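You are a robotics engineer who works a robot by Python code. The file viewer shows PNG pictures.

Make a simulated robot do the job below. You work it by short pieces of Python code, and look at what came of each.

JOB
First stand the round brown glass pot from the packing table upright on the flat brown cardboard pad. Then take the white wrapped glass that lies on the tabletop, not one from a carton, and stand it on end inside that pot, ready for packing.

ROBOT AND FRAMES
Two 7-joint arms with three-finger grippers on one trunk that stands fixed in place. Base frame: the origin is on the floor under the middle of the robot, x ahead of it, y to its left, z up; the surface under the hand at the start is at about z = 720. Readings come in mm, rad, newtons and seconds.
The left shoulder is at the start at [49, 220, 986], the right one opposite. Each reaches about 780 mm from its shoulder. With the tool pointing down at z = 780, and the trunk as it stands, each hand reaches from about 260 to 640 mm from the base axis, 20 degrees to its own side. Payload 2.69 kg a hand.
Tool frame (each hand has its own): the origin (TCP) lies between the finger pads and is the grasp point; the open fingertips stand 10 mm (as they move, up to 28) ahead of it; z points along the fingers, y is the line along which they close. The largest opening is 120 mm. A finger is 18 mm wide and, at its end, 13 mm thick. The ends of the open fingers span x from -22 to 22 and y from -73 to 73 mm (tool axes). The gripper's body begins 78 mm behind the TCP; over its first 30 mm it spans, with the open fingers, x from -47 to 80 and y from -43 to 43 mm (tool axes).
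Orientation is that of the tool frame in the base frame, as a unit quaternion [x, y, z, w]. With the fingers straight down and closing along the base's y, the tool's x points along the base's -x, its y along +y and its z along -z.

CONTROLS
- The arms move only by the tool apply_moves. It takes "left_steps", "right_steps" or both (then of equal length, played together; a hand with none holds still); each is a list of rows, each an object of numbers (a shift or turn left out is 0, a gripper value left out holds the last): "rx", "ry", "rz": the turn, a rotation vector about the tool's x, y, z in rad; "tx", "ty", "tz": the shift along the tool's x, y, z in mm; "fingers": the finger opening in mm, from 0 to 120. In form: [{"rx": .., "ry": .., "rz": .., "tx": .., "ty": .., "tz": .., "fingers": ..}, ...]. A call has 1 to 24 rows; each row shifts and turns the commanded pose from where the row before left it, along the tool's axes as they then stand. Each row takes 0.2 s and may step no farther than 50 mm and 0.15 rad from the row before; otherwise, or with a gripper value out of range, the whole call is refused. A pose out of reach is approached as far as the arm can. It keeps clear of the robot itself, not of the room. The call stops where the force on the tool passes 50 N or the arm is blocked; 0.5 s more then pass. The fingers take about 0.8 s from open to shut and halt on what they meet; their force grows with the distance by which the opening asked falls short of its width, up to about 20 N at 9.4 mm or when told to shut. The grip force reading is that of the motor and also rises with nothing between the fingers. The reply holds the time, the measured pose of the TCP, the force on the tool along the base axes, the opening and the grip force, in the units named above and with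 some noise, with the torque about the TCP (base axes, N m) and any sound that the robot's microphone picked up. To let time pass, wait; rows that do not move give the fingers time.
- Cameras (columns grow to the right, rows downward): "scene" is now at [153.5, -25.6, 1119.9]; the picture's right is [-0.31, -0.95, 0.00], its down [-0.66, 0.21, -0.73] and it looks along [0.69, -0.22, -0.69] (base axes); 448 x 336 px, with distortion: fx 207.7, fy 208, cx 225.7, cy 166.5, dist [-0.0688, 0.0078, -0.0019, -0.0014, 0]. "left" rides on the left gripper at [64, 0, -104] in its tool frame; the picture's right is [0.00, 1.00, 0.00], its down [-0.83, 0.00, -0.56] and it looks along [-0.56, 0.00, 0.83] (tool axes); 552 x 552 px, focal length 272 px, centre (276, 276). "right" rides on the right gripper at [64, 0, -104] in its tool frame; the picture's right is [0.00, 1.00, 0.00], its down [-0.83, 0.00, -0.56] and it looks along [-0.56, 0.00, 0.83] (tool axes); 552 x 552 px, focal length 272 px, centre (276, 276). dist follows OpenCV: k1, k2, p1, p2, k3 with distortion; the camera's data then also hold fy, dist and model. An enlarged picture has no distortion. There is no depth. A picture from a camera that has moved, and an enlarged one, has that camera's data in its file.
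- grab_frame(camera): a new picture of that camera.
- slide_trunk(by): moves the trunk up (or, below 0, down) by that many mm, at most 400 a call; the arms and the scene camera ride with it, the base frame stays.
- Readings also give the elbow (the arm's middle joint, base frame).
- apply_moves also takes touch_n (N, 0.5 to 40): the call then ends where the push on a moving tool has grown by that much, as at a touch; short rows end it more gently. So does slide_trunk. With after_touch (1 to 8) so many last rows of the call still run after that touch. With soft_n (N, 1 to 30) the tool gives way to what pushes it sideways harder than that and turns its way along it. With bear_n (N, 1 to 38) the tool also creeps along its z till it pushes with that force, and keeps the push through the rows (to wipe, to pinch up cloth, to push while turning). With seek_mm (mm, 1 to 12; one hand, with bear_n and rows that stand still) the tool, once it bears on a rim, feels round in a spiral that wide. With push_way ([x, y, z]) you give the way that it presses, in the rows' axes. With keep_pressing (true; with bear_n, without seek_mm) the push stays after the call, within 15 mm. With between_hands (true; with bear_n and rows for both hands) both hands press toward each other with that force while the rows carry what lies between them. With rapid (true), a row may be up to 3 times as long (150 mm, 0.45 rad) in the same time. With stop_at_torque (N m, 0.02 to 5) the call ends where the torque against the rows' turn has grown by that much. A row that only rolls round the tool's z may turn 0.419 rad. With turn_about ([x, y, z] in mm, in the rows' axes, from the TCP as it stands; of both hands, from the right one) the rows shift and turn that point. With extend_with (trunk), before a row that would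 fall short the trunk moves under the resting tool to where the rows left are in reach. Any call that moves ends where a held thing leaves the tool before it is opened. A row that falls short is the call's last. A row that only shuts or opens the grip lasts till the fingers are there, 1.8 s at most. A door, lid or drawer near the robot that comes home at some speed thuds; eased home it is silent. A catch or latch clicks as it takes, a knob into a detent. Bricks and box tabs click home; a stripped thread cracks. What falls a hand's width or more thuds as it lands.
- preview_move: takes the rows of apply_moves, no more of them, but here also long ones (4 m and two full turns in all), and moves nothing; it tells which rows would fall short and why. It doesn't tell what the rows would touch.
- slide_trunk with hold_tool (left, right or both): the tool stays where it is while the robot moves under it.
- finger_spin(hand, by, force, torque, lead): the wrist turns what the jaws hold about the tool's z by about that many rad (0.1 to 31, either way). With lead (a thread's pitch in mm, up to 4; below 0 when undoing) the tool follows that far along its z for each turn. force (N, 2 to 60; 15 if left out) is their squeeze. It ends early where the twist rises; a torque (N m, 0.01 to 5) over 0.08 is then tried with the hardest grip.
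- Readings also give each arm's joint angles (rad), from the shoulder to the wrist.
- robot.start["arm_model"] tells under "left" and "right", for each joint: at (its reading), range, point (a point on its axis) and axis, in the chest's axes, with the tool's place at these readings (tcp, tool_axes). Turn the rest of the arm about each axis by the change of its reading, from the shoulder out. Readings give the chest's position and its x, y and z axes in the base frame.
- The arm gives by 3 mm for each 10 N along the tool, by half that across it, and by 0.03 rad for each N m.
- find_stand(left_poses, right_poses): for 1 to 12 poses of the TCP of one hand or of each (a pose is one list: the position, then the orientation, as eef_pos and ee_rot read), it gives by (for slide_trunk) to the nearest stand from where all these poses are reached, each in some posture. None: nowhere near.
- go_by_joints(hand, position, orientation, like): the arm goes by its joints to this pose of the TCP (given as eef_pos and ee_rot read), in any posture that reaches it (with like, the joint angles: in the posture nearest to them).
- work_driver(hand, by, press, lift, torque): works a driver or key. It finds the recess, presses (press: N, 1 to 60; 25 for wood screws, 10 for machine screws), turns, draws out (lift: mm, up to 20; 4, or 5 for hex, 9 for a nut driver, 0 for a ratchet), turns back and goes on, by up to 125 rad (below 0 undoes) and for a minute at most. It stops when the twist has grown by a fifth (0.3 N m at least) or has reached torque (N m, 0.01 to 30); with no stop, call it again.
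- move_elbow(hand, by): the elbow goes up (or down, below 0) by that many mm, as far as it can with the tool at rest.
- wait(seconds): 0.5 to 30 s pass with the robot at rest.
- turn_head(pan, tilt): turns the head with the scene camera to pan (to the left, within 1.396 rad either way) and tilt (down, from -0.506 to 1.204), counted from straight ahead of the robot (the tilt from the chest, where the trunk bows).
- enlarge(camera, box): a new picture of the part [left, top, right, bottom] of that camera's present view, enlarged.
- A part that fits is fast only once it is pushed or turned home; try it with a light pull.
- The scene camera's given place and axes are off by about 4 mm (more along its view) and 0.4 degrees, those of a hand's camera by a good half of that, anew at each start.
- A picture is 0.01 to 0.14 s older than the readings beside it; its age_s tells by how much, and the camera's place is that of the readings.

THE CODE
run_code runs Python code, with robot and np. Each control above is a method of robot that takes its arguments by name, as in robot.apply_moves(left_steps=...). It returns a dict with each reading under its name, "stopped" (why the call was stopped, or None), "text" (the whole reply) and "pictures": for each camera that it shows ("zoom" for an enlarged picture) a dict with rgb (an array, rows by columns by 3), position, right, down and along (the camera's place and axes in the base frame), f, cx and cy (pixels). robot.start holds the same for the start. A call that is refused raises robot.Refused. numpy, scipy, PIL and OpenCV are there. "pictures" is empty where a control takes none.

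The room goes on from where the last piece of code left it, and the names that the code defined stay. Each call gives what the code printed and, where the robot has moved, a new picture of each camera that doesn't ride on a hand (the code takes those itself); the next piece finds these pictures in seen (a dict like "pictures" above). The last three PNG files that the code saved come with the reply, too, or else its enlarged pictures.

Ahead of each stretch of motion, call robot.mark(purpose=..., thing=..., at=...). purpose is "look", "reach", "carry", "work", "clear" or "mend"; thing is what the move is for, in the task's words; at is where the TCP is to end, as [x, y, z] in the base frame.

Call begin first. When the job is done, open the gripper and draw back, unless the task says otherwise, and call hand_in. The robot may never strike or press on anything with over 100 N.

Request:
begin()

```text
The code runs in /workdir/runs/start0.
clock: 0.0
left_eef_pos: [343.7, 3.8, 1081.7]
left_ee_rot: [0.0, 1.0, 0.0, 0.001]
left_contact_force: [0.3, 0.0, -0.5]
left_ft_torque: [-0.03, 0.02, 0.0]
left_width: 119.9
left_gripper_force: 0.0
left_joint angles: [2.96, 0.134, 1.36, 1.281, -0.648, -1.789, 1.148]
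left_elbow: [220.8, 232.2, 1219.8]
right_eef_pos: [381.3, -379.9, 1008.6]
right_ee_rot: [0.0, 1.0, -0.001, 0.001]
right_contact_force: [-0.4, -0.5, 0.9]
right_ft_torque: [-0.01, 0.0, 0.01]
right_width: 120.0
right_gripper_force: 0.1
right_joint angles: [2.96, -0.293, -1.117, 1.539, 0.675, -1.552, -1.018]
right_elbow: [221.5, -161.1, 1210.6]
trunk travel left (down, up): [-356.0, 82.0]
chest position: [30.2, 0.3, 993.9]
chest axes: [[0.9069, 0.0, -0.4214], [0.0, 1.0, 0.0], [0.4214, 0.0, 0.9069]]
head pan, tilt: [-0.312, 0.759]
at 0 s; pictures: scene
```

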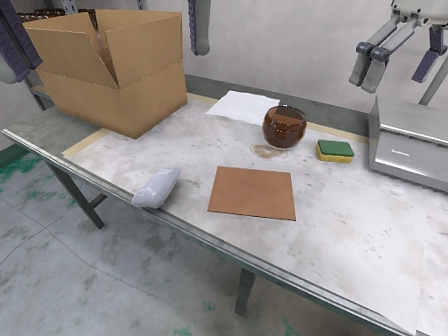

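```python
print(robot.start.keys())
for k,v in robot.start.items():
    if k not in('pictures',): print(k, v)
p=robot.start['pictures']['scene']
print({k:v for k,v in p.items() if k!='rgb'})
from PIL import Image
def save(p,name,s=1):
    im=Image.fromarray(np.asarray(p['rgb']).astype('uint8'))
    if s!=1: im=im.resize((int(im.width*s),int(im.height*s)),Image.LANCZOS)
    im.save(name)
def meta(p): return {k:v for k,v in p.items() if k!='rgb'}
S0=robot.grab_frame(camera='scene')['pictures']['scene']
L0=robot.grab_frame(camera='left')['pictures']['left']
R0=robot.grab_frame(camera='right')['pictures']['right']
save(S0,'s0.png',2.5);save(L0,'l0.png',1.6);save(R0,'r0.png',1.6)
print(meta(L0),meta(R0))
```

```text
dict_keys(['stopped', 'text', 'clock', 'left_eef_pos', 'left_ee_rot', 'left_contact_force', 'left_ft_torque', 'left_width', 'left_gripper_force', 'left_joint angles', 'left_elbow', 'right_eef_pos', 'right_ee_rot', 'right_contact_force', 'right_ft_torque', 'right_width', 'right_gripper_force', 'right_joint angles', 'right_elbow', 'trunk travel left (down, up)', 'chest position', 'chest axes', 'head pan, tilt', 'pictures', 'arm_model'])
stopped None
text clock: 0.0
left_eef_pos: [343.7, 3.8, 1081.7]
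left_ee_rot: [0.0, 1.0, 0.0, 0.001]
left_contact_force: [0.3, 0.0, -0.5]
left_ft_torque: [-0.03, 0.02, 0.0]
left_width: 119.9
left_gripper_force: 0.0
left_joint angles: [2.96, 0.134, 1.36, 1.281, -0.648, -1.789, 1.148]
left_elbow: [220.8, 232.2, 1219.8]
right_eef_pos: [381.3, -379.9, 1008.6]
right_ee_rot: [0.0, 1.0, -0.001, 0.001]
right_contact_force: [-0.4, -0.5, 0.9]
right_ft_torque: [-0.01, 0.0, 0.01]
right_width: 120.0
right_gripper_force: 0.1
right_joint angles: [2.96, -0.293, -1.117, 1.539, 0.675, -1.552, -1.018]
right_elbow: [221.5, -161.1, 1210.6]
trunk travel left (down, up): [-356.0, 82.0]
chest position: [30.2, 0.3, 993.9]
chest axes: [[0.9069, 0.0, -0.4214], [0.0, 1.0, 0.0], [0.4214, 0.0, 0.9069]]
head pan, tilt: [-0.312, 0.759]
clock 0.0
left_eef_pos [343.7, 3.8, 1081.7]
left_ee_rot [0.0, 1.0, 0.0, 0.001]
left_contact_force [0.3, 0.0, -0.5]
left_ft_torque [-0.03, 0.02, 0.0]
left_width 119.9
left_gripper_force 0.0
left_joint angles [2.96, 0.134, 1.36, 1.281, -0.648, -1.789, 1.148]
left_elbow [220.8, 232.2, 1219.8]
right_eef_pos [381.3, -379.9, 1008.6]
right_ee_rot [0.0, 1.0, -0.001, 0.001]
right_contact_force [-0.4, -0.5, 0.9]
right_ft_torque [-0.01, 0.0, 0.01]
right_width 120.0
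right_gripper_force 0.1
right_joint angles [2.96, -0.293, -1.117, 1.539, 0.675, -1.552, -1.018]
right_elbow [221.5, -161.1, 1210.6]
trunk travel left (down, up) [-356.0, 82.0]
chest position [30.2, 0.3, 993.9]
chest axes [[0.9069, 0.0, -0.4214], [0.0, 1.0, 0.0], [0.4214, 0.0, 0.9069]]
head pan, tilt [-0.312, 0.759]
arm_model {'left': {'at': [2.96008, 0.13526, 1.35996, 1.28177, -0.64752, -1.78984, 1.14878], 'range': [[-1.15192, 2.96706], [-0.40143, 2.56563], [-2.56563, 2.56563], [0.03491, 2.51327], [-2.86234, 2.86234], [-2.00713, 2.00713], [-3.00197, 3.00197]], 'point': [[20.0, 154.2, 0.0], [20.0, 220.2, 0.0], [35.6, 232.0, 85.1], [78.6, 232.0, 286.4], [104.9, 166.9, 343.6], [154.5, 4.2, 410.5], [177.7, 4.2, 360.6]], 'axis': [[0.0, -1.0, 0.0], [-0.9836, 0.0, 0.1806], [-0.179, -0.1348, -0.9746], [0.9567, 0.2073, -0.2043], [-0.2711, 0.8903, -0.3659], [-0.8271, -0.4099, -0.3846], [-0.4218, 0.0002, 0.9067]], 'slides': [False, False, False, False, False, False, False], 'tcp': [247.4, 4.2, 210.6], 'tool_axes': [[-0.9067, -0.0003, -0.4218], [-0.0002, 1.0, -0.0003], [0.4218, -0.0002, -0.9067]]}, 'right': {'at': [2.96008, -0.29409, -1.11631, 1.54008, 0.67492, -1.55195, -1.0177], 'range': [[-1.15192, 2.96706], [-0.40143, 2.56563], [-2.56563, 2.56563], [0.03491, 2.51327], [-2.86234, 2.86234], [-2.00713, 2.00713], [-3.00197, 3.00197]], 'point': [[20.0, -154.2, 0.0], [20.0, -220.2, 0.0], [35.1, -194.9, 82.2], [83.9, -160.2, 279.1], [130.0, -224.4, 323.3], [218.5, -379.9, 360.9], [241.7, -379.9, 311.1]], 'axis': [[0.0, -1.0, 0.0], [0.9836, 0.0, -0.1806], [0.1728, 0.2898, 0.9413], [0.8607, 0.4202, -0.2874], [0.4839, -0.8506, 0.2057], [-0.7707, -0.5256, -0.3602], [0.4235, -0.0002, -0.9059]], 'slides': [False, False, False, False, False, False, False], 'tcp': [311.8, -379.9, 161.2], 'tool_axes':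 [[-0.9059, -0.0003, -0.4235], [-0.0002, 1.0, -0.0003], [0.4235, -0.0002, -0.9059]]}}
{'position': array([ 153.5,  -25.6, 1119.9]), 'right': array([-0.3071, -0.9517,  0.    ]), 'down': array([-0.6553,  0.2114, -0.7252]), 'along': array([ 0.6901, -0.2227, -0.6886]), 'f': 207.7, 'cx': 225.7, 'cy': 166.5, 'fy': 208.0, 'dist': array([-0.0688,  0.0078, -0.0019, -0.0014,  0.    ]), 'model': 'radial', 'age_s': 0.023}
{'position': array([ 279.7,    5.3, 1185.5]), 'right': array([ 3.9e-03,  1.0e+00, -9.0e-04]), 'down': array([ 0.8314, -0.0026,  0.5558]), 'along': array([ 0.5557, -0.003 , -0.8314]), 'f': 272.1, 'cx': 276.0, 'cy': 276.0, 'age_s': 0.034} {'position': array([ 318.2, -379.3, 1112.1]), 'right': array([-4.e-03,  1.e+00, -3.e-04]), 'down': array([0.8305, 0.0035, 0.5571]), 'along': array([ 0.5571,  0.002 , -0.8305]), 'f': 272.1, 'cx': 276.0, 'cy': 276.0, 'age_s': 0.014}
at 0 s; pictures: s0.png, l0.png, r0.png
```

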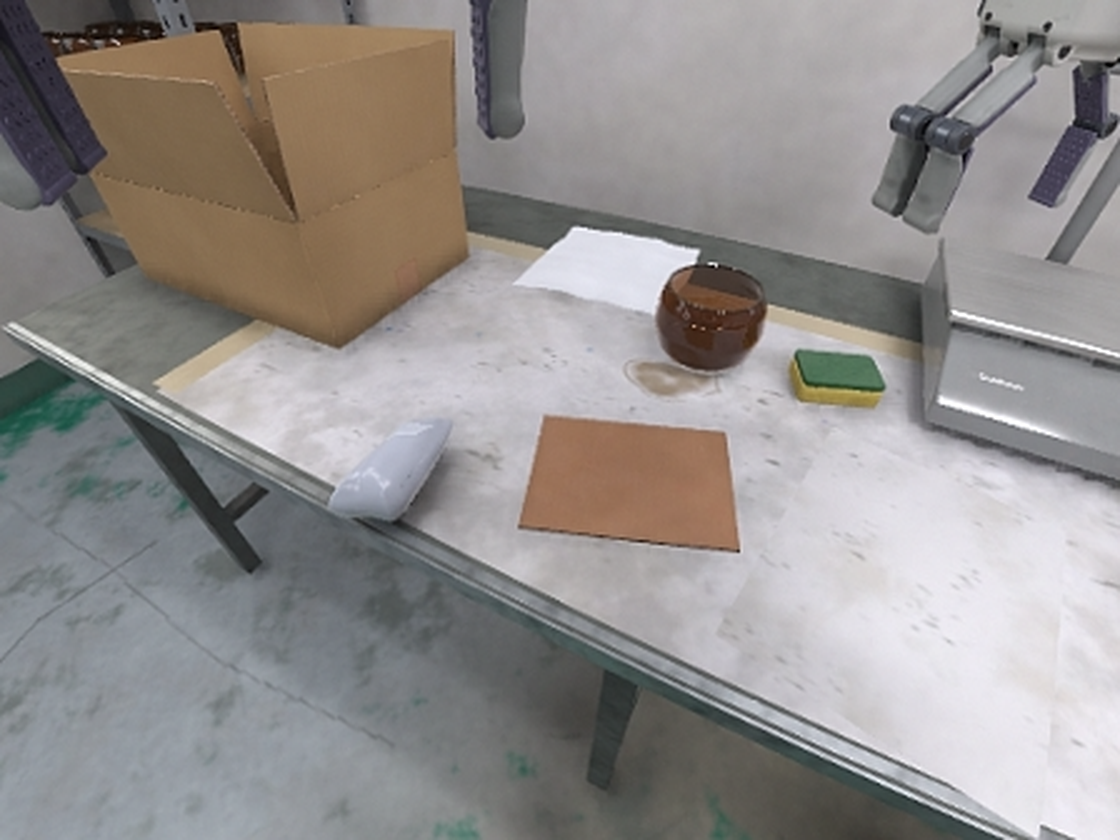

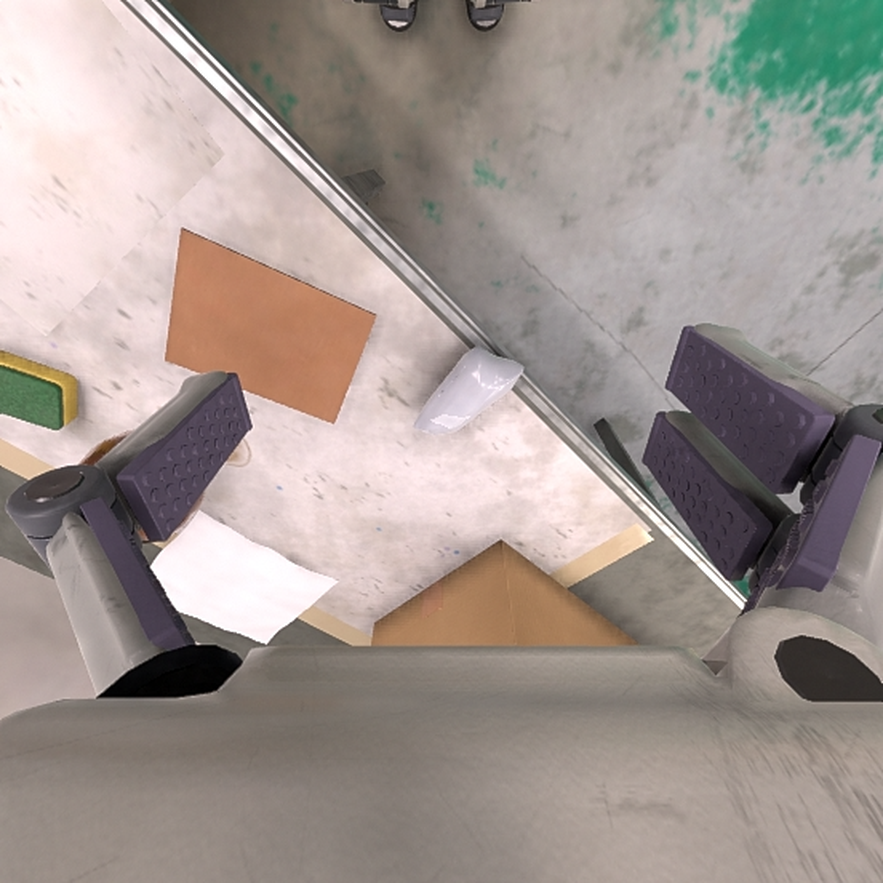

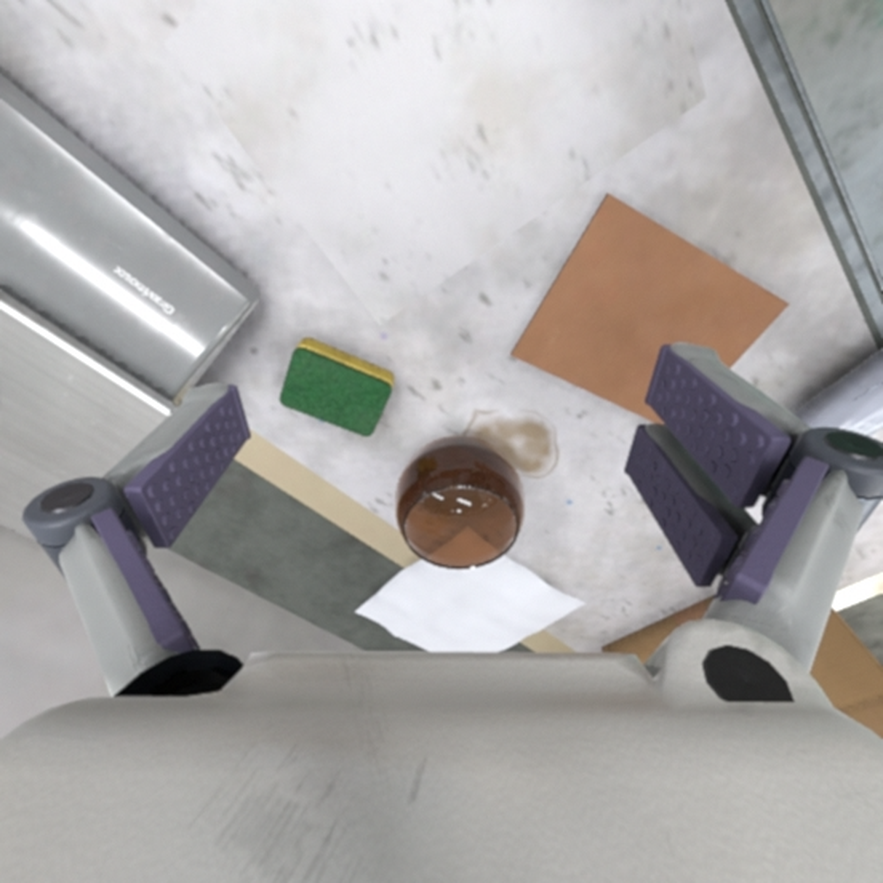

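```python
import cv2
from scipy.spatial.transform import Rotation as Rot
def ray(p,u,v):
    if p.get('dist') is not None:
        K=np.array([[p['f'],0,p['cx']],[0,p.get('fy',p['f']),p['cy']],[0,0,1]])
        x,y=cv2.undistortPoints(np.array([[[u,v]]],float),K,np.array(p['dist'],float))[0,0]
    else:
        x=(u-p['cx'])/p['f'];y=(v-p['cy'])/p.get('fy',p['f'])
    d=x*np.array(p['right'])+y*np.array(p['down'])+np.array(p['along'])
    return np.array(p['position'],float),d/np.linalg.norm(d)
def onz(p,u,v,z):
    o,d=ray(p,u,v);return o+d*(z-o[2])/d[2]
def proj(p,P):
    P=np.atleast_2d(P)-np.array(p['position'])
    c=np.stack([P@p['right'],P@p['down'],P@p['along']],1)
    K=np.array([[p['f'],0,p['cx']],[0,p.get('fy',p['f']),p['cy']],[0,0,1]])
    d=np.array(p['dist'],float) if p.get('dist') is not None else np.zeros(5)
    return cv2.projectPoints(c,np.zeros(3),np.zeros(3),K,d)[0][:,0]
def tri(*obs):
    A=np.zeros((3,3));b=np.zeros(3);rs=[]
    for p,u,v in obs:
        o,d=ray(p,u,v);M=np.eye(3)-np.outer(d,d);A+=M;b+=M@o;rs.append((o,M))
    X=np.linalg.solve(A,b)
    return X,[round(float(np.linalg.norm(M@(X-o))),1) for o,M in rs]
def zoom(cam,box,name):
    p=robot.enlarge(camera=cam,box=box)['pictures']['zoom'];save(p,name);print(name,p['rgb'].shape,meta(p));return p
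Zp=zoom('scene',[250,92,320,162],'zp.png')
Zg=zoom('scene',[120,150,196,226],'zg.png')
ZpR=zoom('right',[235,262,340,367],'zpr.png')
```

```text
zp.png (333, 448, 3) {'position': array([ 153.5,  -25.6, 1119.9]), 'right': array([-0.3071, -0.9517,  0.    ]), 'down': array([-0.6553,  0.2114, -0.7252]), 'along': array([ 0.6901, -0.2227, -0.6886]), 'f': 966.7, 'cx': -57.7, 'cy': 353.7, 'age_s': 0.023}
zg.png (333, 448, 3) {'position': array([ 153.5,  -25.6, 1119.9]), 'right': array([-0.3071, -0.9517,  0.    ]), 'down': array([-0.6553,  0.2114, -0.7252]), 'along': array([ 0.6901, -0.2227, -0.6886]), 'f': 890.6, 'cx': 519.4, 'cy': 71.2, 'age_s': 0.023}
zpr.png (552, 552, 3) {'position': array([ 318.2, -379.3, 1112.1]), 'right': array([-4.e-03,  1.e+00, -3.e-04]), 'down': array([0.8305, 0.0035, 0.5571]), 'along': array([ 0.5571,  0.002 , -0.8305]), 'f': 1430.2, 'cx': 215.5, 'cy': 73.6, 'age_s': 0.014}
at 0 s; pictures: zp.png, zg.png, zpr.png
```

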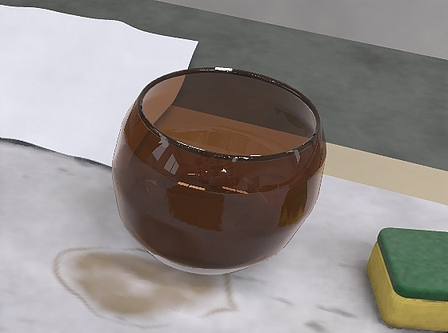

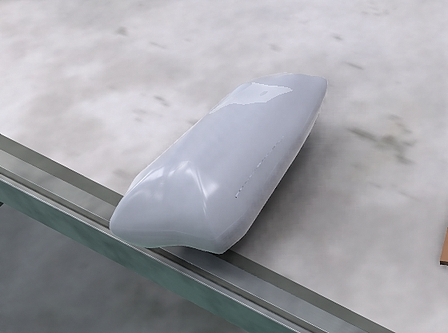

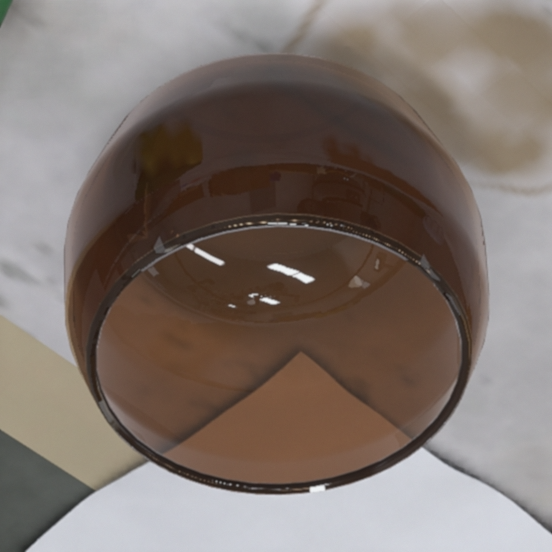

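```python
ZgL=zoom('left',[245,197,340,292],'zgl.png')
save(Zg,'zg.png',2.5);save(Zp,'zp.png',2.5)
# pad corners
sc={'a':(544/2.5,415/2.5),'b':(726/2.5,432/2.5),'c':(740/2.5,551/2.5),'d':(519/2.5,527/2.5)}
lc={'a':(334/1.6,424/1.6),'b':(165/1.6,359/1.6),'c':(182/1.6,228/1.6),'d':(377/1.6,315/1.6)}
rc={'b':(511/1.6,355/1.6),'c':(608/1.6,194/1.6),'d':(789/1.6,303/1.6)}
for k in sc:
    ob=[(S0,*sc[k]),(L0,*lc[k])]+([(R0,*rc[k])] if k in rc else [])
    print(k,tri(*ob),[onz(*o,722).round(0) for o in ob])
```

```text
zgl.png (552, 552, 3) {'position': array([ 279.7,    5.3, 1185.5]), 'right': array([ 3.9e-03,  1.0e+00, -9.0e-04]), 'down': array([ 0.8314, -0.0026,  0.5558]), 'along': array([ 0.5557, -0.003 , -0.8314]), 'f': 1580.8, 'cx': 180.1, 'cy': 459.0, 'age_s': 0.034}
a (array([ 566.44096361, -133.54027386,  716.32627339]), [1.4, 1.4]) [array([ 561., -133.,  722.]), array([ 563., -130.,  722.])]
b (array([ 477.66277982, -313.38097007,  720.42307783]), [2.5, 1.9, 3.2]) [array([ 475., -314.,  722.]), array([ 475., -310.,  722.]), array([ 480., -313.,  722.])]
c (array([ 343.17964089, -249.20626918,  718.41028863]), [2.5, 2.2, 3.7]) [array([ 340., -249.,  722.]), array([ 341., -246.,  722.]), array([ 347., -249.,  722.])]
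d (array([429.07466567, -67.95234313, 717.74608747]), [2.7, 2.8, 2.3]) [array([425., -70., 722.]), array([426., -65., 722.]), array([430., -70., 722.])]
at 0 s; pictures: zgl.png, zg.png, zp.png
```

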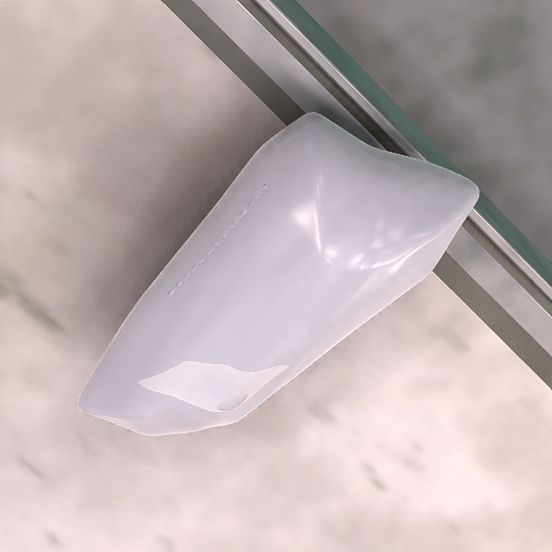

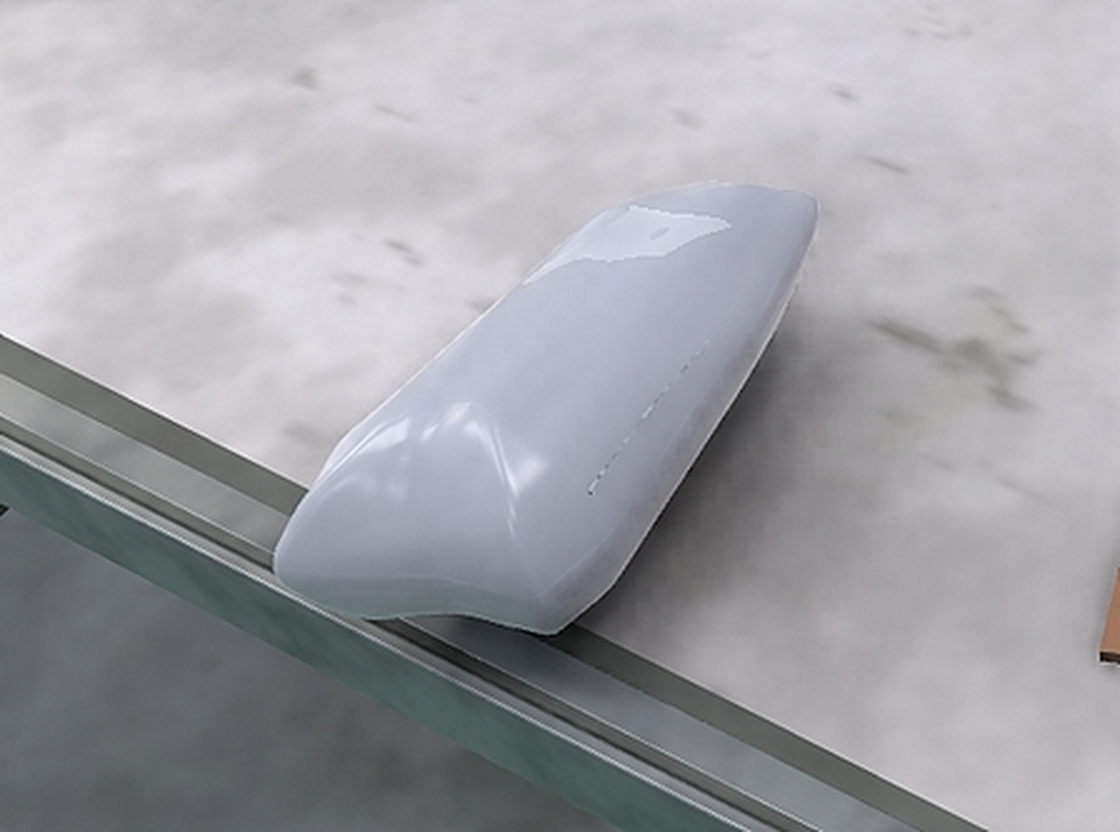

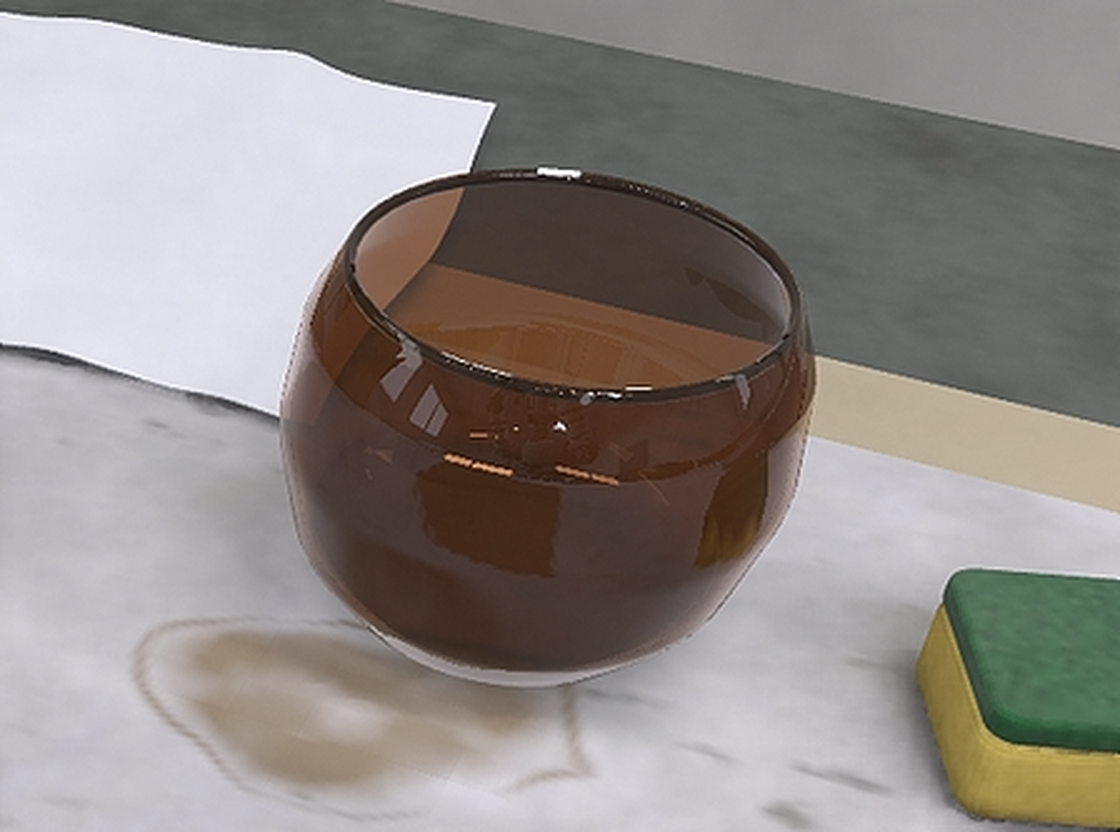

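```python
from scipy.optimize import least_squares
rs=np.array([(350,262),(385,213),(465,181),(560,173),(660,192),(740,232),(795,295),(790,335),(740,374),(640,394),(520,384),(430,352),(375,312)])/2.5
rr=np.array([(92,360),(108,300),(155,255),(220,228),(290,220),(360,232),(425,267),(460,320),(466,360),(445,415),(390,463),(318,487),(240,487),(170,465),(115,420)])
def res(x,sets):
    out=[]
    for p,pts in sets:
        for u,v in pts:
            P=onz(p,u,v,x[2]);out.append(np.hypot(*(P[:2]-x[:2]))-x[3])
    return out
r=least_squares(res,[620,-350,820,50],args=([(Zp,rs),(ZpR,rr)],));print(r.x,np.round(r.fun,1))
for z in (800,810,820,830):
    for s in [(Zp,rs),(ZpR,rr)]:
        q=least_squares(lambda x:res([x[0],x[1],z,x[2]],[s]),[620,-350,50]);print(z,q.x.round(1),np.std(q.fun).round(2))
rim=r.x
# silhouettes -> min distance from axis
def sil(p,pts,c):
    for u,v in pts:
        o,d=ray(p,u,v)
        zs=np.arange(715,830,1.)
        P=o+np.outer((zs-o[2])/d[2],d);rad=np.hypot(P[:,0]-c[0],P[:,1]-c[1])
        yield rad
ss=np.array([(330,268),(300,330),(280,410),(283,470),(298,545),(330,595),(390,650),(450,677),(530,688),(600,678),(690,635),(740,580),(790,510),(812,430),(817,370)])/2.5
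sr=np.array([(75,350),(64,290),(66,230),(85,175),(130,112),(190,70),(270,54),(340,64),(400,95),(455,160),(480,215),(490,290),(480,355)])
zs=np.arange(715,830,1.)
a=np.min(list(sil(Zp,ss,rim)),0);b=np.min(list(sil(ZpR,sr,rim)),0)
for i in range(0,len(zs),5):print(zs[i],a[i].round(1),b[i].round(1))
print('glass')
for n,s,l in [('near-left corner',(276,565),(478,190)),('near-right corner',(553,632),(311,114)),('far-right corner',(815,198),(80,405)),('dash a',(590,492),(266,185)),('dash b',(708,343),(171,293)),('patch tip',(730,222),(139,383)),('patch tip2',(526,281),(288,366))]:
    print(n,tri((Zg,s[0]/2.5,s[1]/2.5),(ZgL,*l)))
```

```text
[ 617.03453425 -360.79388656  814.41503466   54.23074312] [-1.8 -4.4 -3.9 -0.8  0.2 -0.1  2.2  3.   3.1  2.3  1.6  0.3 -1.  -1.1
 -1.5 -2.2 -2.6 -2.4 -1.9 -0.8 -0.2  0.9  2.   3.1  3.2  2.2  1.  -0.3]
800 [ 635.8 -377.9   56.7] 0.73
800 [ 634.1 -358.8   56.9] 0.33
810 [ 620.7 -366.9   55. ] 0.7
810 [ 624.  -359.4   55.1] 0.32
820 [ 605.7 -355.9   53.2] 0.68
820 [ 613.8 -360.1   53.3] 0.31
830 [ 590.6 -344.8   51.4] 0.66
830 [ 603.7 -360.8   51.4] 0.3
715.0 40.8 40.4
720.0 46.4 43.6
725.0 49.9 46.9
730.0 53.7 50.1
735.0 56.8 53.4
740.0 59.4 56.5
745.0 61.3 58.4
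750.0 61.4 60.6
755.0 62.3 62.2
760.0 64.2 63.1
765.0 64.3 64.2
770.0 64.6 64.8
775.0 65.8 65.0
780.0 64.7 64.7
785.0 62.8 63.8
790.0 62.1 63.3
795.0 62.2 62.6
800.0 59.1 60.8
805.0 57.2 59.4
810.0 56.8 58.5
815.0 57.9 57.9
820.0 60.3 57.8
825.0 64.0 57.5
glass
near-left corner (array([471.83571188,  88.58051248, 757.84057696]), [2.6, 2.6])
near-right corner (array([458.19719396,  41.13358089, 732.7105115 ]), [2.4, 2.4])
far-right corner (array([547.14740151, -30.64336071, 754.85581795]), [2.4, 2.4])
dash a (array([468.62863782,  26.65118766, 760.93035607]), [2.4, 2.4])
dash b (array([505.05317636,  -1.14490947, 758.33031023]), [2.4, 2.4])
patch tip (array([531.01677488, -11.05666442, 768.09390413]), [2.3, 2.3])
patch tip2 (array([523.87683735,  33.9463238 , 770.31142083]), [2.8, 2.8])
at 0 s; pictures: none, as the robot has not moved
```

```python
from scipy.spatial.transform import Slerp
state=dict(robot.start)
def pose(h,st=None):
    st=st or state
    return np.array(st[h+'_eef_pos'],float),Rot.from_quat(st[h+'_ee_rot'])
def rows_from(p0,R0_,poses,fing=None):
    rows=[];p,R=p0,R0_
    for i,(q,Q) in enumerate(poses):
        t=R.inv().apply(np.array(q)-p);w=(R.inv()*Q).as_rotvec()
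        row=dict(tx=float(t[0]),ty=float(t[1]),tz=float(t[2]),rx=float(w[0]),ry=float(w[1]),rz=float(w[2]))
        if fing is not None and fing[i] is not None: row['fingers']=float(fing[i])
        rows.append(row);p,R=np.array(q,float),Q
    return rows
def frame(y,z):
    z=np.array(z,float);z/=np.linalg.norm(z);y=np.array(y,float);y-=z*(y@z);y/=np.linalg.norm(y)
    return Rot.from_matrix(np.stack([np.cross(y,z),y,z],1))
Z=np.array([0,0,1.])
def potgrasp(c,phi,alpha,beta,r=57.5,z=803):
    phi,alpha,beta=np.radians([phi,alpha,beta])
    er=np.array([np.cos(phi),np.sin(phi),0]);t=np.array([np.sin(phi),-np.cos(phi),0])
    w=np.sin(alpha)*er-np.cos(alpha)*Z;n=np.cos(alpha)*er+np.sin(alpha)*Z
    return np.array([c[0],c[1],z])+r*er,frame(n,np.cos(beta)*w+np.sin(beta)*t)
def pl(p,R): return [float(v) for v in list(p)+list(R.as_quat())]
potc=np.array([617,-360.]);padc=np.array([453.5,-191.])
for phi in (75,90,110,130,165):
  for beta in (0,10,20,30):
    g=potgrasp(potc,phi,13,beta)
    pre=(g[0]-g[1].apply([0,0,65]),g[1])
    fs=robot.find_stand(right_poses=[pl(*g),pl(*pre)])
    print(phi,beta,g[0].round(0),fs['text'][:200].replace('\n',' | '))
g=potgrasp(potc,90,13,20);pre=(g[0]-g[1].apply([0,0,65]),g[1])
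print(robot.preview_move(right_steps=rows_from(*pose('right'),[pre,g])))
```

```text
75 0 [ 632. -304.  803.] by: None
75 10 [ 632. -304.  803.] by: None
75 20 [ 632. -304.  803.] by: 0.0
75 30 [ 632. -304.  803.] by: 0.0
90 0 [ 617. -302.  803.] by: None
90 10 [ 617. -302.  803.] by: None
90 20 [ 617. -302.  803.] by: 0.0
90 30 [ 617. -302.  803.] by: 0.0
110 0 [ 597. -306.  803.] by: None
110 10 [ 597. -306.  803.] by: None
110 20 [ 597. -306.  803.] by: 0.0
110 30 [ 597. -306.  803.] by: 0.0
130 0 [ 580. -316.  803.] by: None
130 10 [ 580. -316.  803.] by: None
130 20 [ 580. -316.  803.] by: None
130 30 [ 580. -316.  803.] by: 0.0
165 0 [ 561. -345.  803.] by: None
165 10 [ 561. -345.  803.] by: None
165 20 [ 561. -345.  803.] by: None
165 30 [ 561. -345.  803.] by: None
{'stopped': None, 'text': 'every row is in reach', 'every row is in reach': '', 'pictures': {}}
at 0 s; pictures: scene
```

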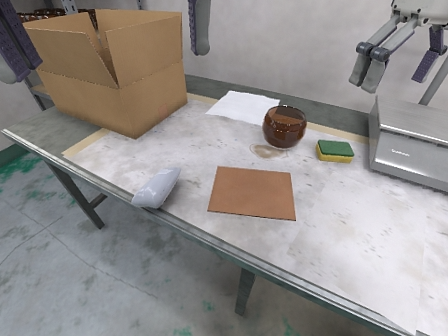

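```python
AM=robot.start['arm_model']
def fk(h,q,st=None,allp=False):
    st=st or state
    m=AM[h];R=np.eye(3);t=np.zeros(3);pts=[]
    for i in range(7):
        a=np.array(m['axis'][i]);p=np.array(m['point'][i])
        pts.append(R@p+t)
        Ri=Rot.from_rotvec(a/np.linalg.norm(a)*(q[i]-m['at'][i])).as_matrix()
        t=R@(p-Ri@p)+t;R=R@Ri
    C=np.array(st['chest axes']).T;c=np.array(st['chest position'])
    P=C@(R@np.array(m['tcp'])+t)+c;Q=C@R@np.array(m['tool_axes']).T
    if allp: return P,Rot.from_matrix(Q),[C@p+c for p in pts]
    return P,Rot.from_matrix(Q)
for h in('left','right'):
    P,Q,pts=fk(h,state[h+'_joint angles'],allp=True);print(P.round(1),Q.as_quat().round(3),np.round(pts))
def ik(h,p,R,q0,w=3.):
    lo,hi=np.array(AM[h]['range']).T;q0=np.clip(q0,lo+1e-3,hi-1e-3)
    def f(q):
        P,Q=fk(h,q);return np.r_[P-p,200*(Q*R.inv()).as_rotvec(),w*(q-q0)]
    r=least_squares(f,q0,bounds=(lo,hi),max_nfev=60)
    return r.x,np.linalg.norm(r.fun[:6])
for phi,beta in [(80,18),(80,22),(75,20),(90,20)]:
    q=np.array(state['right_joint angles'])
    g=potgrasp(potc,phi,13,beta);pre=(g[0]-g[1].apply([0,0,65]),g[1])
    for n,x in [('pre',pre),('g',g),('up',(g[0]+[-15,10,40],g[1])),('pad',potgrasp(padc,phi,13,beta)),('pad+20',potgrasp(padc,phi+20,13,beta))]:
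        q,e=ik('right',*x,q);print(phi,beta,n,q.round(2),round(e,1),fk('right',q,allp=True)[2][3].round())
```

```text
[ 343.5    4.  1080.6] [ 0.     1.    -0.     0.001] [[  48.  154.  985.]
 [  48.  220.  985.]
 [  98.  232. 1056.]
 [ 222.  232. 1221.]
 [ 270.  167. 1261.]
 [ 343.    4. 1301.]
 [ 343.    4. 1246.]]
[ 381.  -380.  1008.9] [-0.     1.    -0.     0.001] [[  48. -154.  985.]
 [  48. -220.  985.]
 [  97. -195. 1054.]
 [ 224. -160. 1212.]
 [ 284. -224. 1232.]
 [ 380. -380. 1229.]
 [ 380. -380. 1174.]]
80 18 pre [ 2.54 -0.14 -0.83  1.12  1.16 -1.16 -0.58] 0.1 [ 309. -200. 1117.]
80 18 g [ 2.39 -0.12 -0.8   1.01  1.2  -1.07 -0.55] 0.0 [ 326. -206. 1076.]
80 18 up [ 2.5  -0.18 -0.81  1.13  1.19 -1.11 -0.56] 0.0 [ 313. -189. 1107.]
80 18 pad [ 2.97 -0.4  -0.16  1.97  1.29 -0.58 -0.75] 15.8 [ 226. -110. 1191.]
80 18 pad+20 [ 2.97 -0.4  -0.23  2.01  1.34 -0.75 -1.17] 11.3 [ 226. -112. 1192.]
80 22 pre [ 2.58 -0.19 -0.82  1.27  1.24 -1.06 -0.69] 0.0 [ 302. -186. 1127.]
80 22 g [ 2.43 -0.16 -0.78  1.14  1.28 -0.98 -0.65] 0.0 [ 322. -195. 1086.]
80 22 up [ 2.54 -0.21 -0.8   1.24  1.26 -1.03 -0.65] 0.0 [ 307. -178. 1115.]
80 22 pad [ 2.97 -0.4  -0.15  2.02  1.48 -0.52 -0.94] 21.5 [ 226. -110. 1190.]
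80 22 pad+20 [ 2.97 -0.4  -0.24  2.07  1.51 -0.73 -1.34] 15.0 [ 226. -112. 1192.]
75 20 pre [ 2.55 -0.19 -0.84  1.2   1.21 -1.08 -0.54] 0.0 [ 306. -185. 1120.]
75 20 g [ 2.4  -0.16 -0.81  1.07  1.24 -1.   -0.5 ] 0.0 [ 325. -195. 1078.]
75 20 up [ 2.51 -0.22 -0.82  1.18  1.23 -1.05 -0.51] 0.0 [ 311. -178. 1108.]
75 20 pad [ 2.97 -0.4  -0.13  1.97  1.32 -0.49 -0.69] 19.0 [ 226. -110. 1190.]
75 20 pad+20 [ 2.97 -0.4  -0.22  2.03  1.43 -0.7  -1.17] 15.2 [ 226. -112. 1191.]
90 20 pre [ 2.57 -0.11 -0.8   1.17  1.17 -1.17 -0.81] 0.0 [ 306. -209. 1124.]
90 20 g [ 2.42 -0.1  -0.76  1.07  1.22 -1.08 -0.79] 0.0 [ 323. -212. 1085.]
90 20 up [ 2.54 -0.15 -0.77  1.18  1.2  -1.12 -0.79] 0.0 [ 309. -195. 1115.]
90 20 pad [ 2.97 -0.4  -0.2   2.02  1.42 -0.65 -1.07] 16.8 [ 226. -111. 1191.]
90 20 pad+20 [ 2.97 -0.4  -0.27  2.06  1.39 -0.82 -1.42] 8.6 [ 226. -113. 1192.]
at 0 s; pictures: none, as the robot has not moved
```

```python
ZgR=zoom('right',[472,200,552,280],'zgr.png')
ZeL=zoom('left',[200,130,320,250],'zel.png')
ZeS=zoom('scene',[150,185,230,260],'zes.png');save(ZeS,'zes.png',2)
outl=[(311,114),(262,146),(200,228),(125,320),(80,400),(85,414),(148,435),(238,423),(330,347),(432,273),(478,200),(470,178),(420,158),(375,148)]
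a=np.array([0.78,-0.62,0]);a/=np.linalg.norm(a);b=np.cross(Z,a);G=np.array([508,26,746.])
for u,v in outl:
    P=onz(ZgL,u,v,748);print((u,v),P.round(0),((P-G)@a).round(1),((P-G)@b).round(1))
```

```text
zgr.png (552, 552, 3) {'position': array([ 318.2, -379.3, 1112.1]), 'right': array([-4.e-03,  1.e+00, -3.e-04]), 'down': array([0.8305, 0.0035, 0.5571]), 'along': array([ 0.5571,  0.002 , -0.8305]), 'f': 1877.2, 'cx': -1352.4, 'cy': 524.4, 'age_s': 0.014}
zel.png (552, 552, 3) {'position': array([ 279.7,    5.3, 1185.5]), 'right': array([ 3.9e-03,  1.0e+00, -9.0e-04]), 'down': array([ 0.8314, -0.0026,  0.5558]), 'along': array([ 0.5557, -0.003 , -0.8314]), 'f': 1251.5, 'cx': 349.6, 'cy': 671.6, 'age_s': 0.034}
zes.png (333, 448, 3) {'position': array([ 153.5,  -25.6, 1119.9]), 'right': array([-0.3071, -0.9517,  0.    ]), 'down': array([-0.6553,  0.2114, -0.7252]), 'along': array([ 0.6901, -0.2227, -0.6886]), 'f': 893.8, 'cx': 381.0, 'cy': -79.8, 'age_s': 0.023}
(311, 114) [452.  42. 748.] -54.2 -22.3
(262, 146) [462.  28. 748.] -37.8 -27.2
(200, 228) [488.  10. 748.] -5.8 -25.0
(125, 320) [519. -13. 748.] 33.5 -23.7
(80, 400) [549. -29. 748.] 66.1 -17.3
(85, 414) [554. -27. 748.] 69.4 -12.9
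(148, 435) [563.  -7. 748.] 63.1 8.3
(238, 423) [558.  23. 748.] 41.1 28.6
(330, 347) [529.  52. 748.] 0.9 33.3
(432, 273) [503.  82. 748.] -38.3 40.7
(478, 200) [479.  93. 748.] -64.7 34.7
(470, 178) [472.  90. 748.] -68.3 27.9
(420, 158) [465.  75. 748.] -63.8 11.9
(375, 148) [462.  61. 748.] -57.9 -0.7
at 0 s; pictures: zgr.png, zel.png, zes.png
```

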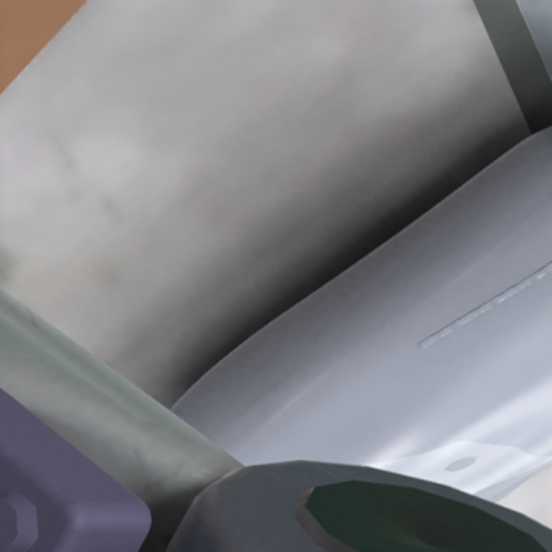

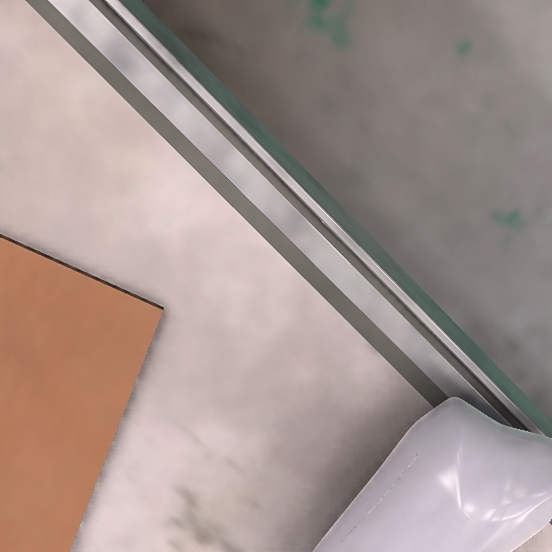

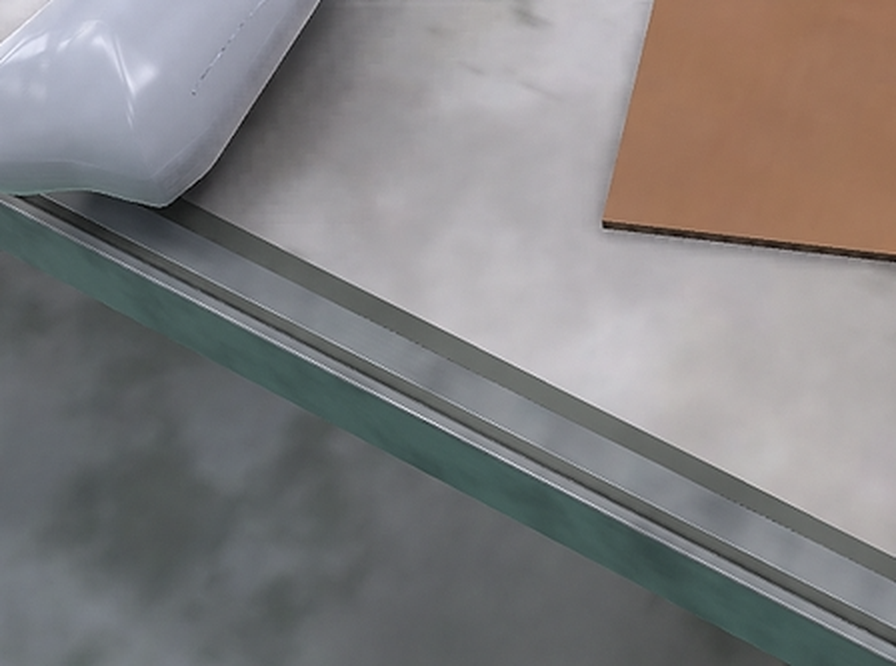

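```python
def ease(n,acc=0.3):
    t=np.linspace(0,1,2001);v=np.minimum(1,np.minimum(t,1-t)/acc);v=np.sin(v*np.pi/2);s=np.cumsum(v);s=(s-s[0])/(s[-1]-s[0])
    return np.interp(np.arange(1,n+1)/n,t,s)
def bez(cp,n,Rs,rot_span=(0,1),acc=0.3):
    cp=[np.array(c,float) for c in cp];u=np.linspace(0,1,400)[:,None]
    pts=[c[None]*np.ones_like(u) for c in cp]
    while len(pts)>1: pts=[(1-u)*p+u*q for p,q in zip(pts[:-1],pts[1:])]
    P=pts[0];L=np.r_[0,np.cumsum(np.linalg.norm(np.diff(P,axis=0),axis=1))];L=L/max(L[-1],1e-9)
    sl=Slerp(np.linspace(0,1,len(Rs)),Rot.concatenate(Rs));out=[]
    for s in ease(n,acc):
        r=np.clip((s-rot_span[0])/(rot_span[1]-rot_span[0]),0,1)
        out.append((np.array([np.interp(s,L,P[:,k]) for k in range(3)]),sl(r)))
    return out
def chk(rows): print('rows',len(rows),'max step',round(max(np.linalg.norm([r['tx'],r['ty'],r['tz']]) for r in rows),1),'max turn',round(max(np.linalg.norm([r['rx'],r['ry'],r['rz']]) for r in rows),3))
def upd(r,h):
    for k,v in r.items():
        if k!='pictures': state[k]=v
    o='left' if h=='right' else 'right'
    print('stopped:',r['stopped']);print('\n'.join(l for l in r['text'].split('\n') if not l.startswith(o)))
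    return r
def go(h,rows,**kw): return upd(robot.apply_moves(**{h+'_steps':rows},**kw),h)
g=potgrasp(potc,82,13,19);zt=g[1].apply([0,0,1]);pre=(g[0]-80*zt,g[1])
p0,Q0=pose('right')
tr=bez([p0,p0+[90,25,-20],pre[0]-60*zt,pre[0]],12,[Q0,pre[1]])
rows=rows_from(p0,Q0,tr,np.linspace(120,54,13)[1:]);chk(rows)
pv=robot.preview_move(right_steps=rows+rows_from(*pre,[g,(g[0]+[-10,10,40],g[1]),potgrasp(padc,92,13,19,z=845),potgrasp(padc,92,13,19)]));print(pv['text'])
if 'every row is in reach' in pv['text']:
    robot.mark(purpose='reach',thing='round brown glass pot',at=[float(v) for v in g[0]])
    go('right',rows)
    R1=robot.grab_frame(camera='right')['pictures']['right'];save(R1,'r1.png',2);print(meta(R1))
```

```text
rows 12 max step 28.5 max turn 0.046
every row is in reach
stopped: None
clock: 2.9
right_eef_pos: [595.6, -317.1, 877.9]
right_ee_rot: [0.088, 0.976, 0.101, 0.174]
right_contact_force: [-1.2, -0.5, -0.6]
right_ft_torque: [-0.01, -0.02, -0.01]
right_width: 54.5
right_gripper_force: 0.0
right_joint angles: [2.585, -0.15, -0.845, 1.176, 1.178, -1.171, -0.651]
right_elbow: [303.3, -199.2, 1127.1]
right joints allow a turn about the tool's z of: [3.665, -3.316]
trunk travel left (down, up): [-356.0, 82.0]
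chest position: [30.2, -0.3, 993.4]
chest axes: [[0.9063, 0.0, -0.4227], [0.0, 1.0, 0.0], [0.4227, 0.0, 0.9063]]
head pan, tilt: [-0.312, 0.759]
{'position': array([ 501.9, -320.2,  951.9]), 'right': array([0.1332, 0.965 , 0.2259]), 'down': array([ 0.5706, -0.261 ,  0.7786]), 'along': array([ 0.8104,  0.0251, -0.5854]), 'f': 272.1, 'cx': 276.0, 'cy': 276.0, 'age_s': 0.039}
at 3 s; pictures: scene, r1.png
```

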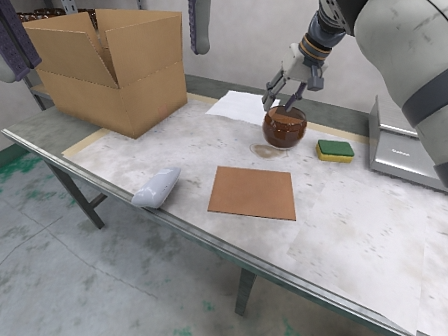

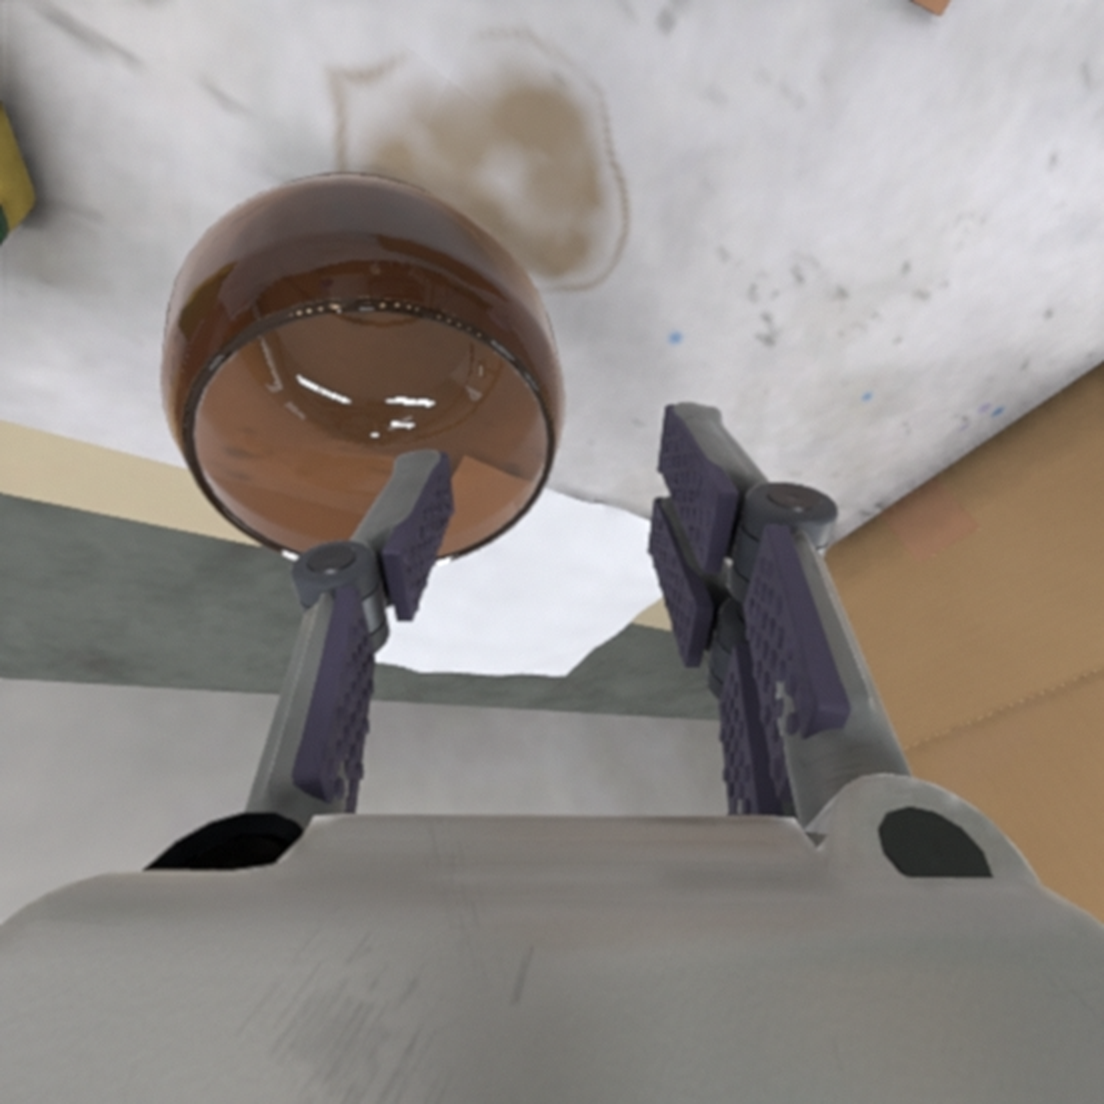

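```python
r1=np.array([(187,430),(197,387),(230,347),(280,318),(360,305),(440,317),(500,349),(540,395),(552,440),(540,487),(500,530),(460,553),(275,549),(230,517),(198,473)])/2
for sets in ([(R1,r1),(ZpR,rr)],[(R1,r1),(Zp,rs)],[(R1,r1),(ZpR,rr),(Zp,rs)]):
    r=least_squares(res,[620,-350,820,50],args=(sets,));print(r.x.round(1),np.std(r.fun).round(2))
print('blue dot',tri((R1,675/2,338/2),(R0,569/1.6,502/1.6)))
print('pad corner a',onz(R1,940/2,15/2,722))
# finger geometry in tool frame
def intool(p,h,u,v,x):
    o,d=ray(p,u,v);P,Q=pose(h);o=Q.inv().apply(o-P);d=Q.inv().apply(d);return (o+d*(x-o[0])/d[0]).round(1)
for n,u,v,x in [('tip in',668,407,22),('tip out',718,410,22),('pad back in',728,490,22),('knuckle out',836,510,22),('knuckle c',790,497,22),('s tip in',447,454,9),('s tip out',398,457,9),('s pad back',402,560,9),('s knuckle out',294,568,9)]:
    print(n,intool(R1,'right',u/2,v/2,x))
Z1=zoom('scene',[240,40,340,155],'z1.png');save(Z1,'z1.png',2.5)
```

```text
[ 621.8 -360.1  813.4   54.6] 1.12
[ 622.1 -362.8  811.4   55.1] 2.82
[ 620.3 -361.   813.1   54.5] 2.46
blue dot (array([ 688.96646504, -215.72693224,  696.3192105 ]), [0.6, 0.6])
pad corner a [ 567.88711409 -133.08867327  722.        ]
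tip in [22.  26.8 16.1]
tip out [22.  37.5 14.3]
pad back in [ 22.   29.4 -23.8]
knuckle out [ 22.   44.  -30.2]
knuckle c [ 22.   38.5 -26.1]
s tip in [  9.  -24.   19.8]
s tip out [  9.  -35.4  18. ]
s pad back [  9.  -24.5 -25.1]
s knuckle out [  9.  -42.1 -27.5]
z1.png (333, 448, 3) {'position': array([ 153.7,  -25.6, 1119.2]), 'right': array([-0.3071, -0.9517,  0.    ]), 'down': array([-0.6553,  0.2114, -0.7252]), 'along': array([ 0.6902, -0.2227, -0.6885]), 'f': 573.0, 'cx': 38.7, 'cy': 364.3, 'age_s': 0.047}
at 3 s; pictures: z1.png
```

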